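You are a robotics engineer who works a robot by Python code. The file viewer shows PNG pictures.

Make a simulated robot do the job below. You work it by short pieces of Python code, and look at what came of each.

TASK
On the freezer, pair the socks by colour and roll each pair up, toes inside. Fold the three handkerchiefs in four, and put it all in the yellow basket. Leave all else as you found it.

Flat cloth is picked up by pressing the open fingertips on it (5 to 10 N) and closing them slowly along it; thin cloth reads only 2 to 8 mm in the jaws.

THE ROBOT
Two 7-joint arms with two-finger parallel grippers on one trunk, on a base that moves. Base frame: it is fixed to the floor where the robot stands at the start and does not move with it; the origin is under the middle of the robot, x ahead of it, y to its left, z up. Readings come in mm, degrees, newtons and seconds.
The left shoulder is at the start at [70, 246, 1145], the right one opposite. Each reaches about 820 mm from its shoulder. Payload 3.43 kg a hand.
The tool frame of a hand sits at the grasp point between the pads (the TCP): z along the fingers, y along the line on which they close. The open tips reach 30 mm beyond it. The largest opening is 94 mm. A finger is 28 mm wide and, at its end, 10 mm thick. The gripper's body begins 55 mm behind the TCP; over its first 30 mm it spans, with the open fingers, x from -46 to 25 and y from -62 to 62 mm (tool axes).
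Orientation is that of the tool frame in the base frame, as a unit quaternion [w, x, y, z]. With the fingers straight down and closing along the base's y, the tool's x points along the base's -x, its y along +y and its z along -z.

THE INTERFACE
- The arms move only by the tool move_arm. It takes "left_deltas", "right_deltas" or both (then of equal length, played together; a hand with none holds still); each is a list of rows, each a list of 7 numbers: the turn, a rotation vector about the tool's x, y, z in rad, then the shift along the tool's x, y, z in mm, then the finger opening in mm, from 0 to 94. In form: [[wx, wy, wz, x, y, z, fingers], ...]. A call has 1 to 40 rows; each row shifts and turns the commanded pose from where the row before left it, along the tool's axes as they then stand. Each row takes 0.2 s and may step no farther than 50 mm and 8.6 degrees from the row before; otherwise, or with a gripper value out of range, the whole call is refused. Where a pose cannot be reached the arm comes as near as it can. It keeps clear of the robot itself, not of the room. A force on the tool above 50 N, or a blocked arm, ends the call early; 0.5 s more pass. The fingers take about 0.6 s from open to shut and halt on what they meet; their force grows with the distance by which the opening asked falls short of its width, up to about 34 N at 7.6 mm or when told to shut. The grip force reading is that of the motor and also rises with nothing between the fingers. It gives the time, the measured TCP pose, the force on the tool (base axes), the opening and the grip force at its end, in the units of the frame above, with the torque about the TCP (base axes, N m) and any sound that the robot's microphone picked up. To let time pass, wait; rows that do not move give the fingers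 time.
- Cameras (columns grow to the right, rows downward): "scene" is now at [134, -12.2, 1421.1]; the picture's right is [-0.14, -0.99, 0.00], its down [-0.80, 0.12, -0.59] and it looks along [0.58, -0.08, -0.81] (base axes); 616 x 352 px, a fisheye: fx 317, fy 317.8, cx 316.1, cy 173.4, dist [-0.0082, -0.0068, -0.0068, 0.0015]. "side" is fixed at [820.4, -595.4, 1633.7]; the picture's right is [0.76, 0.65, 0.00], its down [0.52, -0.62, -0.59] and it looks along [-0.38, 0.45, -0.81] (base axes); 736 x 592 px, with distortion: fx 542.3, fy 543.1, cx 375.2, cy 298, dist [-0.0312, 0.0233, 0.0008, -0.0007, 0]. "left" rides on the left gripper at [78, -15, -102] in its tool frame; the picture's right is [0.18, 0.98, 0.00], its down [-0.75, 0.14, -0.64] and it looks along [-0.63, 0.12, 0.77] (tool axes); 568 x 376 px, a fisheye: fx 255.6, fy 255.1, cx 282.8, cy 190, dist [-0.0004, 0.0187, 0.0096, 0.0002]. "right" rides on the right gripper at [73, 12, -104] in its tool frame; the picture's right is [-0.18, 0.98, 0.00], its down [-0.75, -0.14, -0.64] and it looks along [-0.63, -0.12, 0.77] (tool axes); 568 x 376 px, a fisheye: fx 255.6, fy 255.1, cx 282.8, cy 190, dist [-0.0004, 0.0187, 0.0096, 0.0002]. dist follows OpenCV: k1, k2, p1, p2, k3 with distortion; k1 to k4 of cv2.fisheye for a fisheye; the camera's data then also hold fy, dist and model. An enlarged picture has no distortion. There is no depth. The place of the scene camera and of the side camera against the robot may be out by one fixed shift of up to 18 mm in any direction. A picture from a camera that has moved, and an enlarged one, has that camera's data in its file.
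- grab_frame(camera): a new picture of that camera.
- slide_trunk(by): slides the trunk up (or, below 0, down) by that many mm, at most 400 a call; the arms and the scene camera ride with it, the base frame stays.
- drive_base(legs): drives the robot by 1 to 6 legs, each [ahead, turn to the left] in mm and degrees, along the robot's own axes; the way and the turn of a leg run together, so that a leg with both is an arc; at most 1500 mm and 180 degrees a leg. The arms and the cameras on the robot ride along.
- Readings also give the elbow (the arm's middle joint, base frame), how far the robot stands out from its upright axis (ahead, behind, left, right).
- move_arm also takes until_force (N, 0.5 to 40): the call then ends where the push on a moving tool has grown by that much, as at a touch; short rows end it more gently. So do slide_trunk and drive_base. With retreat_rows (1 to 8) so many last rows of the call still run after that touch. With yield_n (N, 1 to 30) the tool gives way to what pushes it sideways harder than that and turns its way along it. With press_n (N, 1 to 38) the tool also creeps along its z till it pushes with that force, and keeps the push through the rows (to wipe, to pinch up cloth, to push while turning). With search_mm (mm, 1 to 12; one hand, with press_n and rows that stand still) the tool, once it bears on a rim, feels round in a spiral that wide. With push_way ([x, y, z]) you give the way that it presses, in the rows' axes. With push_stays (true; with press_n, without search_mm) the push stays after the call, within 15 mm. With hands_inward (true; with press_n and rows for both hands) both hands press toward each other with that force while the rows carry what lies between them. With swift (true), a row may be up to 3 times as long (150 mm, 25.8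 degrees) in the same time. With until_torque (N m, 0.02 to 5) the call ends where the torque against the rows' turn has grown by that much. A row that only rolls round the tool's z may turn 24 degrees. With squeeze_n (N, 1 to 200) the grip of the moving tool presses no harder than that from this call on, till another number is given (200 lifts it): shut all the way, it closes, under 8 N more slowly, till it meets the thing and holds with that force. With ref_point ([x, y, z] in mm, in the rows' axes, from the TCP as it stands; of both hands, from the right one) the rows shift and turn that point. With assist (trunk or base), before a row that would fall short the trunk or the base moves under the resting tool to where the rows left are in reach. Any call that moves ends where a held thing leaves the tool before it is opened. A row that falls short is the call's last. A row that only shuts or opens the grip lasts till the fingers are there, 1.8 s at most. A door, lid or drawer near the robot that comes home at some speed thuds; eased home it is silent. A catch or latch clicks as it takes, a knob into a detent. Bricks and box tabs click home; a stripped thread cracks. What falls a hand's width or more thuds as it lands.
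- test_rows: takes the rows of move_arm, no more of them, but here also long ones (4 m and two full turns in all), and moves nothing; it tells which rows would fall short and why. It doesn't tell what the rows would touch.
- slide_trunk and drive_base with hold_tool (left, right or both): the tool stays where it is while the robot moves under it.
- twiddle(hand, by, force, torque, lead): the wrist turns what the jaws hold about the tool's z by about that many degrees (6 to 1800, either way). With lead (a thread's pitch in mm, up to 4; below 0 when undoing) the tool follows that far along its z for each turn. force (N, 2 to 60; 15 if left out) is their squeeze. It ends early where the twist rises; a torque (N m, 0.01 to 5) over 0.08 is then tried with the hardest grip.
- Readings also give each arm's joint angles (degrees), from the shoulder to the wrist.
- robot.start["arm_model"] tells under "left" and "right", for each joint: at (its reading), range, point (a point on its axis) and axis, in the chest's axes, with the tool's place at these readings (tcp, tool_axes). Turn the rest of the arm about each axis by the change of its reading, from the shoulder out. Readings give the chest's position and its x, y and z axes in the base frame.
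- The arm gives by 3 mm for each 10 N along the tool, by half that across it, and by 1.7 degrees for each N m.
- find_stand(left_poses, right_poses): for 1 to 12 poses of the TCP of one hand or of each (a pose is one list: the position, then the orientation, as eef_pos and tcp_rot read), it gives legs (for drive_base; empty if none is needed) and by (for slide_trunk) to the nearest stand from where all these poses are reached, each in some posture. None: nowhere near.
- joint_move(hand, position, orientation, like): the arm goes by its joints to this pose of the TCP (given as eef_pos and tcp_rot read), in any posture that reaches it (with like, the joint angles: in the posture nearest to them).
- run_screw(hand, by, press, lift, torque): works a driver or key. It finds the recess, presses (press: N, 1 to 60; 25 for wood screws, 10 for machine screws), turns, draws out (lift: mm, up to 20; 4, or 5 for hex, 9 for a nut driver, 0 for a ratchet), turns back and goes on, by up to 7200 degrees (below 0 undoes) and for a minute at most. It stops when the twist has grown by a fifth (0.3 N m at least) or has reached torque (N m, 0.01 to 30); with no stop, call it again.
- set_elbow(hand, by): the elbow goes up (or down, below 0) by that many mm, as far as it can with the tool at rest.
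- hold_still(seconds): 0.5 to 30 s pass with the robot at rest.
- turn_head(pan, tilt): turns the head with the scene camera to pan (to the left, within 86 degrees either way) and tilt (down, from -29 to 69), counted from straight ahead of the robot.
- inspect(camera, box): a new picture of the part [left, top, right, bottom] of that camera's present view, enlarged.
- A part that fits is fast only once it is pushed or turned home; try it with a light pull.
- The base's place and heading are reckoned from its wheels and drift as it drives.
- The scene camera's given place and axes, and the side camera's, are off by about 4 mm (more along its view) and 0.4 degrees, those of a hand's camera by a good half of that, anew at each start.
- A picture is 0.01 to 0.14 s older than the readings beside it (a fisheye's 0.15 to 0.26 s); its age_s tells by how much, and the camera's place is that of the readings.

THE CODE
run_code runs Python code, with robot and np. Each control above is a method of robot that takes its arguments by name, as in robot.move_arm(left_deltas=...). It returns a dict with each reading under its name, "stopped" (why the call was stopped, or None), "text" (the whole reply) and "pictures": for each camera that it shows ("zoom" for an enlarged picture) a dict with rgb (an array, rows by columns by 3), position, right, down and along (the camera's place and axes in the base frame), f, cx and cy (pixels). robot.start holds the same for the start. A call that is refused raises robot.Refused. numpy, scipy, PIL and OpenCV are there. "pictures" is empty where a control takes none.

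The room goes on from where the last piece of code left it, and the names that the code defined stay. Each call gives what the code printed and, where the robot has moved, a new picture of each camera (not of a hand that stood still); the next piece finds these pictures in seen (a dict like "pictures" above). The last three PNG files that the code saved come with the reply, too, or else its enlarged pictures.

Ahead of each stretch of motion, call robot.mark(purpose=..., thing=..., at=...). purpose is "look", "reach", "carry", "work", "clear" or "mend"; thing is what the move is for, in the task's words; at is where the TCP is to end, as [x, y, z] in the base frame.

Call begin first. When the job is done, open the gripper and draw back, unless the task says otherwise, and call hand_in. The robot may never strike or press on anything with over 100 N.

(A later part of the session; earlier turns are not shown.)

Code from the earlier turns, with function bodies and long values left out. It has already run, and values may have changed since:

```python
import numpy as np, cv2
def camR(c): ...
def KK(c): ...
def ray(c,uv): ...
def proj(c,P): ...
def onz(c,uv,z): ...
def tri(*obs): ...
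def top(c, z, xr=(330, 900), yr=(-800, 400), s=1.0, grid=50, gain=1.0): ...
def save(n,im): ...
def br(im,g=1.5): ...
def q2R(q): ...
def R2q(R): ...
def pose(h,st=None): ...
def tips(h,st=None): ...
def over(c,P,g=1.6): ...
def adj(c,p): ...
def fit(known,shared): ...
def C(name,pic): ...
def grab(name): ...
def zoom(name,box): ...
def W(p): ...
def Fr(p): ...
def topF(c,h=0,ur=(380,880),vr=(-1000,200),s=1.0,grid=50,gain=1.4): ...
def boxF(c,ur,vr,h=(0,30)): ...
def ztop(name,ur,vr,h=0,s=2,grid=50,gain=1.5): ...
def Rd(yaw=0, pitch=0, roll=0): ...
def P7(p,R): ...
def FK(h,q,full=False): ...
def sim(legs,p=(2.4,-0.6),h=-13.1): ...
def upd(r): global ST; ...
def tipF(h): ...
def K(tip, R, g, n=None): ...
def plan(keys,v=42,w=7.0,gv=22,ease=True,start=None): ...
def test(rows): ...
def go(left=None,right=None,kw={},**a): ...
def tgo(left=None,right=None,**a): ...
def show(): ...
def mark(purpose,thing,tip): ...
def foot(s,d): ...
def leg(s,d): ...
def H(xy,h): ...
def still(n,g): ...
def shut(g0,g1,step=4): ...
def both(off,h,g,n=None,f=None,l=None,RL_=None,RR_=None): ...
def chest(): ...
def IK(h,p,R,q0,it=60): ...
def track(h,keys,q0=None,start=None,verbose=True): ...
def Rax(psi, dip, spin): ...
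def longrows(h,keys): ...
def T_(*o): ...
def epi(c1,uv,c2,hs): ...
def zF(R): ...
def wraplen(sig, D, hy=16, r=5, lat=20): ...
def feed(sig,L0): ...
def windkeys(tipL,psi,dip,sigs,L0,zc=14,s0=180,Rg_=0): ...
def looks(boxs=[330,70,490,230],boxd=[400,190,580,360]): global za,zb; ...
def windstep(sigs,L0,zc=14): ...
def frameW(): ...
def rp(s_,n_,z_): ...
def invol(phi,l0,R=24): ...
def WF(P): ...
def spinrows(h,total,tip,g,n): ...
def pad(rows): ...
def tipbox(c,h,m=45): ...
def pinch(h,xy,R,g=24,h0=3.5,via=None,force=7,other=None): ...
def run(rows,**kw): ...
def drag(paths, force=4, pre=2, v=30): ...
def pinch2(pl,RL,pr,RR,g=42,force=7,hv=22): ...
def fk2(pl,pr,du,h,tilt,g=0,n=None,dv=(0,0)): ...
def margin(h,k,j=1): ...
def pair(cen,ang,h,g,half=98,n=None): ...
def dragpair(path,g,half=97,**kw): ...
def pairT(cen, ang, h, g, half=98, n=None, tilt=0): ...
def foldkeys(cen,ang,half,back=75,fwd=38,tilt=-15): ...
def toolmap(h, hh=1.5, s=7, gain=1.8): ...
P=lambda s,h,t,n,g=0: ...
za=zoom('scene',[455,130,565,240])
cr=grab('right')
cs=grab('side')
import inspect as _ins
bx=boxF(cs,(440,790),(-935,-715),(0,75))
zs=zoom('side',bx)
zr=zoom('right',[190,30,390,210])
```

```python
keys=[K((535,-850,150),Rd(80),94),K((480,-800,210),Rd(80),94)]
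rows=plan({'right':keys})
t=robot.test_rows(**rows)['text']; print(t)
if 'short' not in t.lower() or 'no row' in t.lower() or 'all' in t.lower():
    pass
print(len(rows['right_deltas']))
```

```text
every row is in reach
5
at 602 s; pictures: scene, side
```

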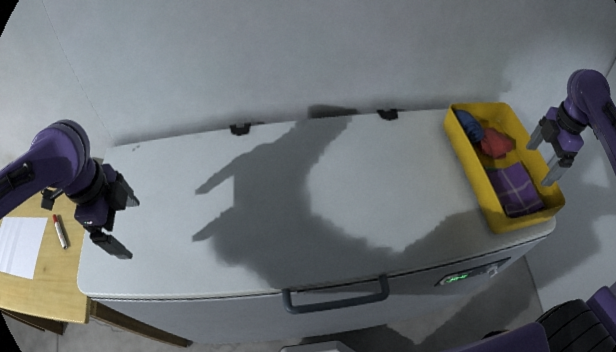

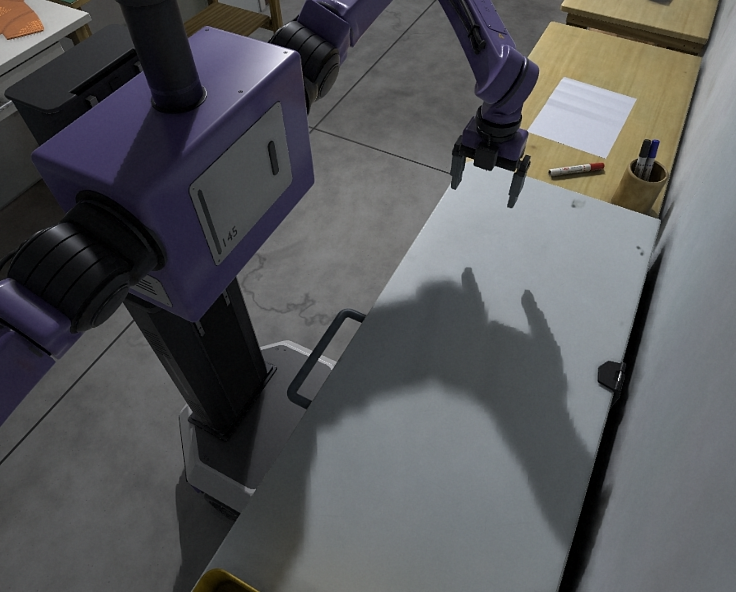

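```python
mark('clear','yellow basket',(480,-800,210))
r=run(rows)
show()
za=zoom('scene',[435,90,585,240])
zr=zoom('right',[170,60,430,320])
save('a_scene',br(za['rgb'],1.4)); save('b_right',br(zr['rgb'],1.4))
```

```text
left tip [520.4 -29.3  96.5] z [ 0.01  0.01 -1.  ] y [1.   0.   0.01] gap 93.9 gf 0.0 F [1.0, -0.9, -0.2] q [159.9, 66.8, 20.9, 129.1, -47.2, -90.2, -18.1] elb [266. 181. 390.]
right tip [ 480.  -799.8  210.1] z [ 0. -0. -1.] y [-0.98  0.18 -0.  ] gap 93.9 gf 0.0 F [4.0, -1.6, -0.5] q [127.4, 99.3, 81.6, 115.3, -8.0, -164.4, 13.3] elb [ 192. -864.  269.]
t 604.1 stopped None chest [201.9, -290.6, 1147.9]
at 604 s; pictures: scene, right, side, a_scene.png, b_right.png
```

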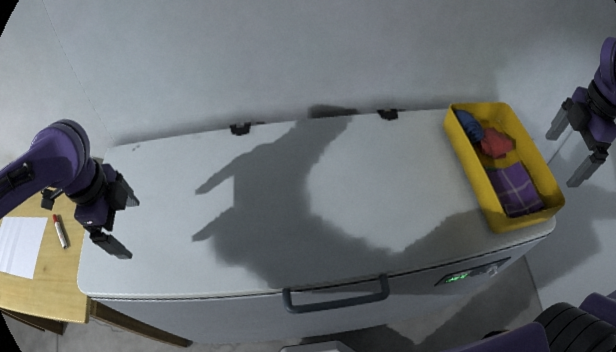

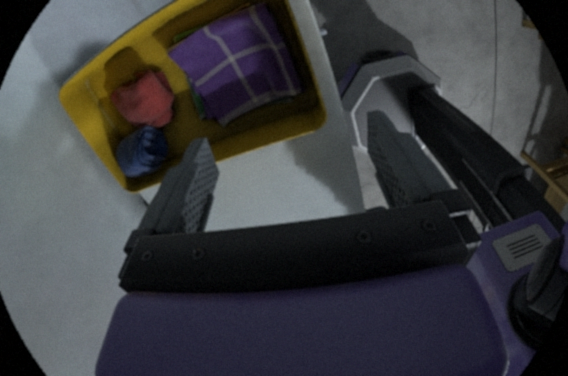

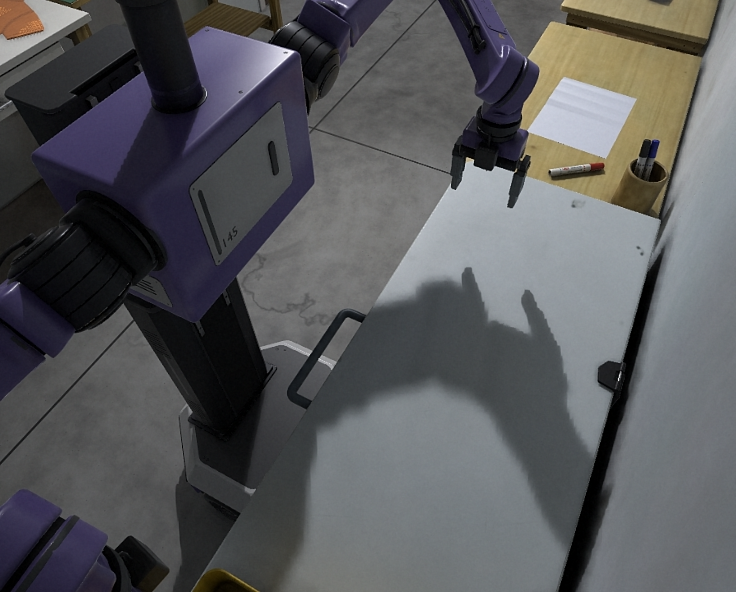

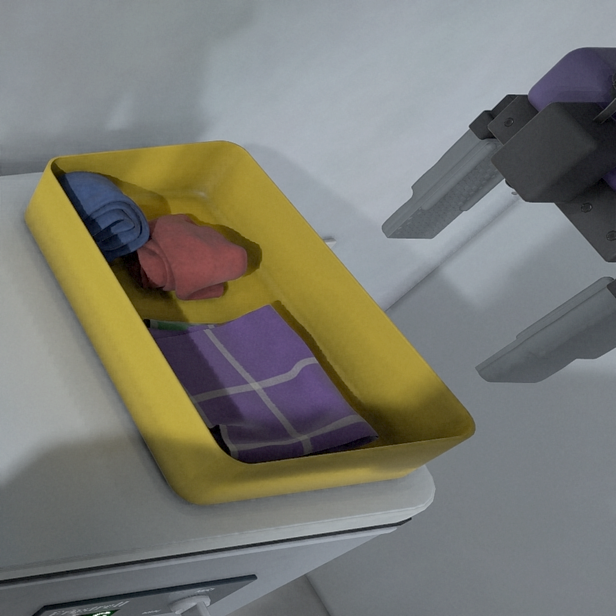

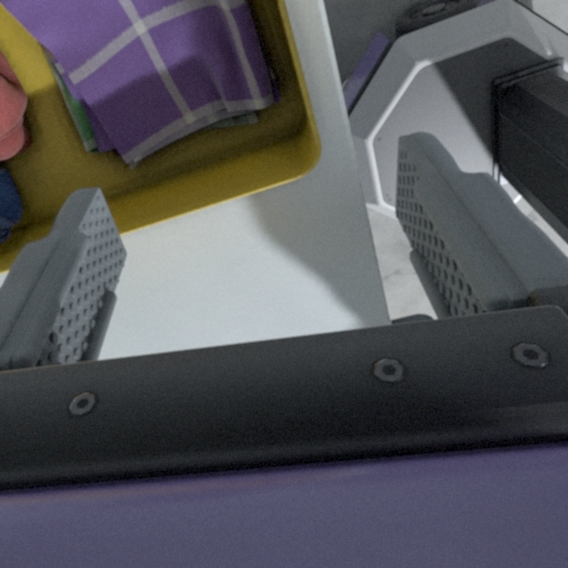

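Request:
hand_in()

```text
Handed in.
```

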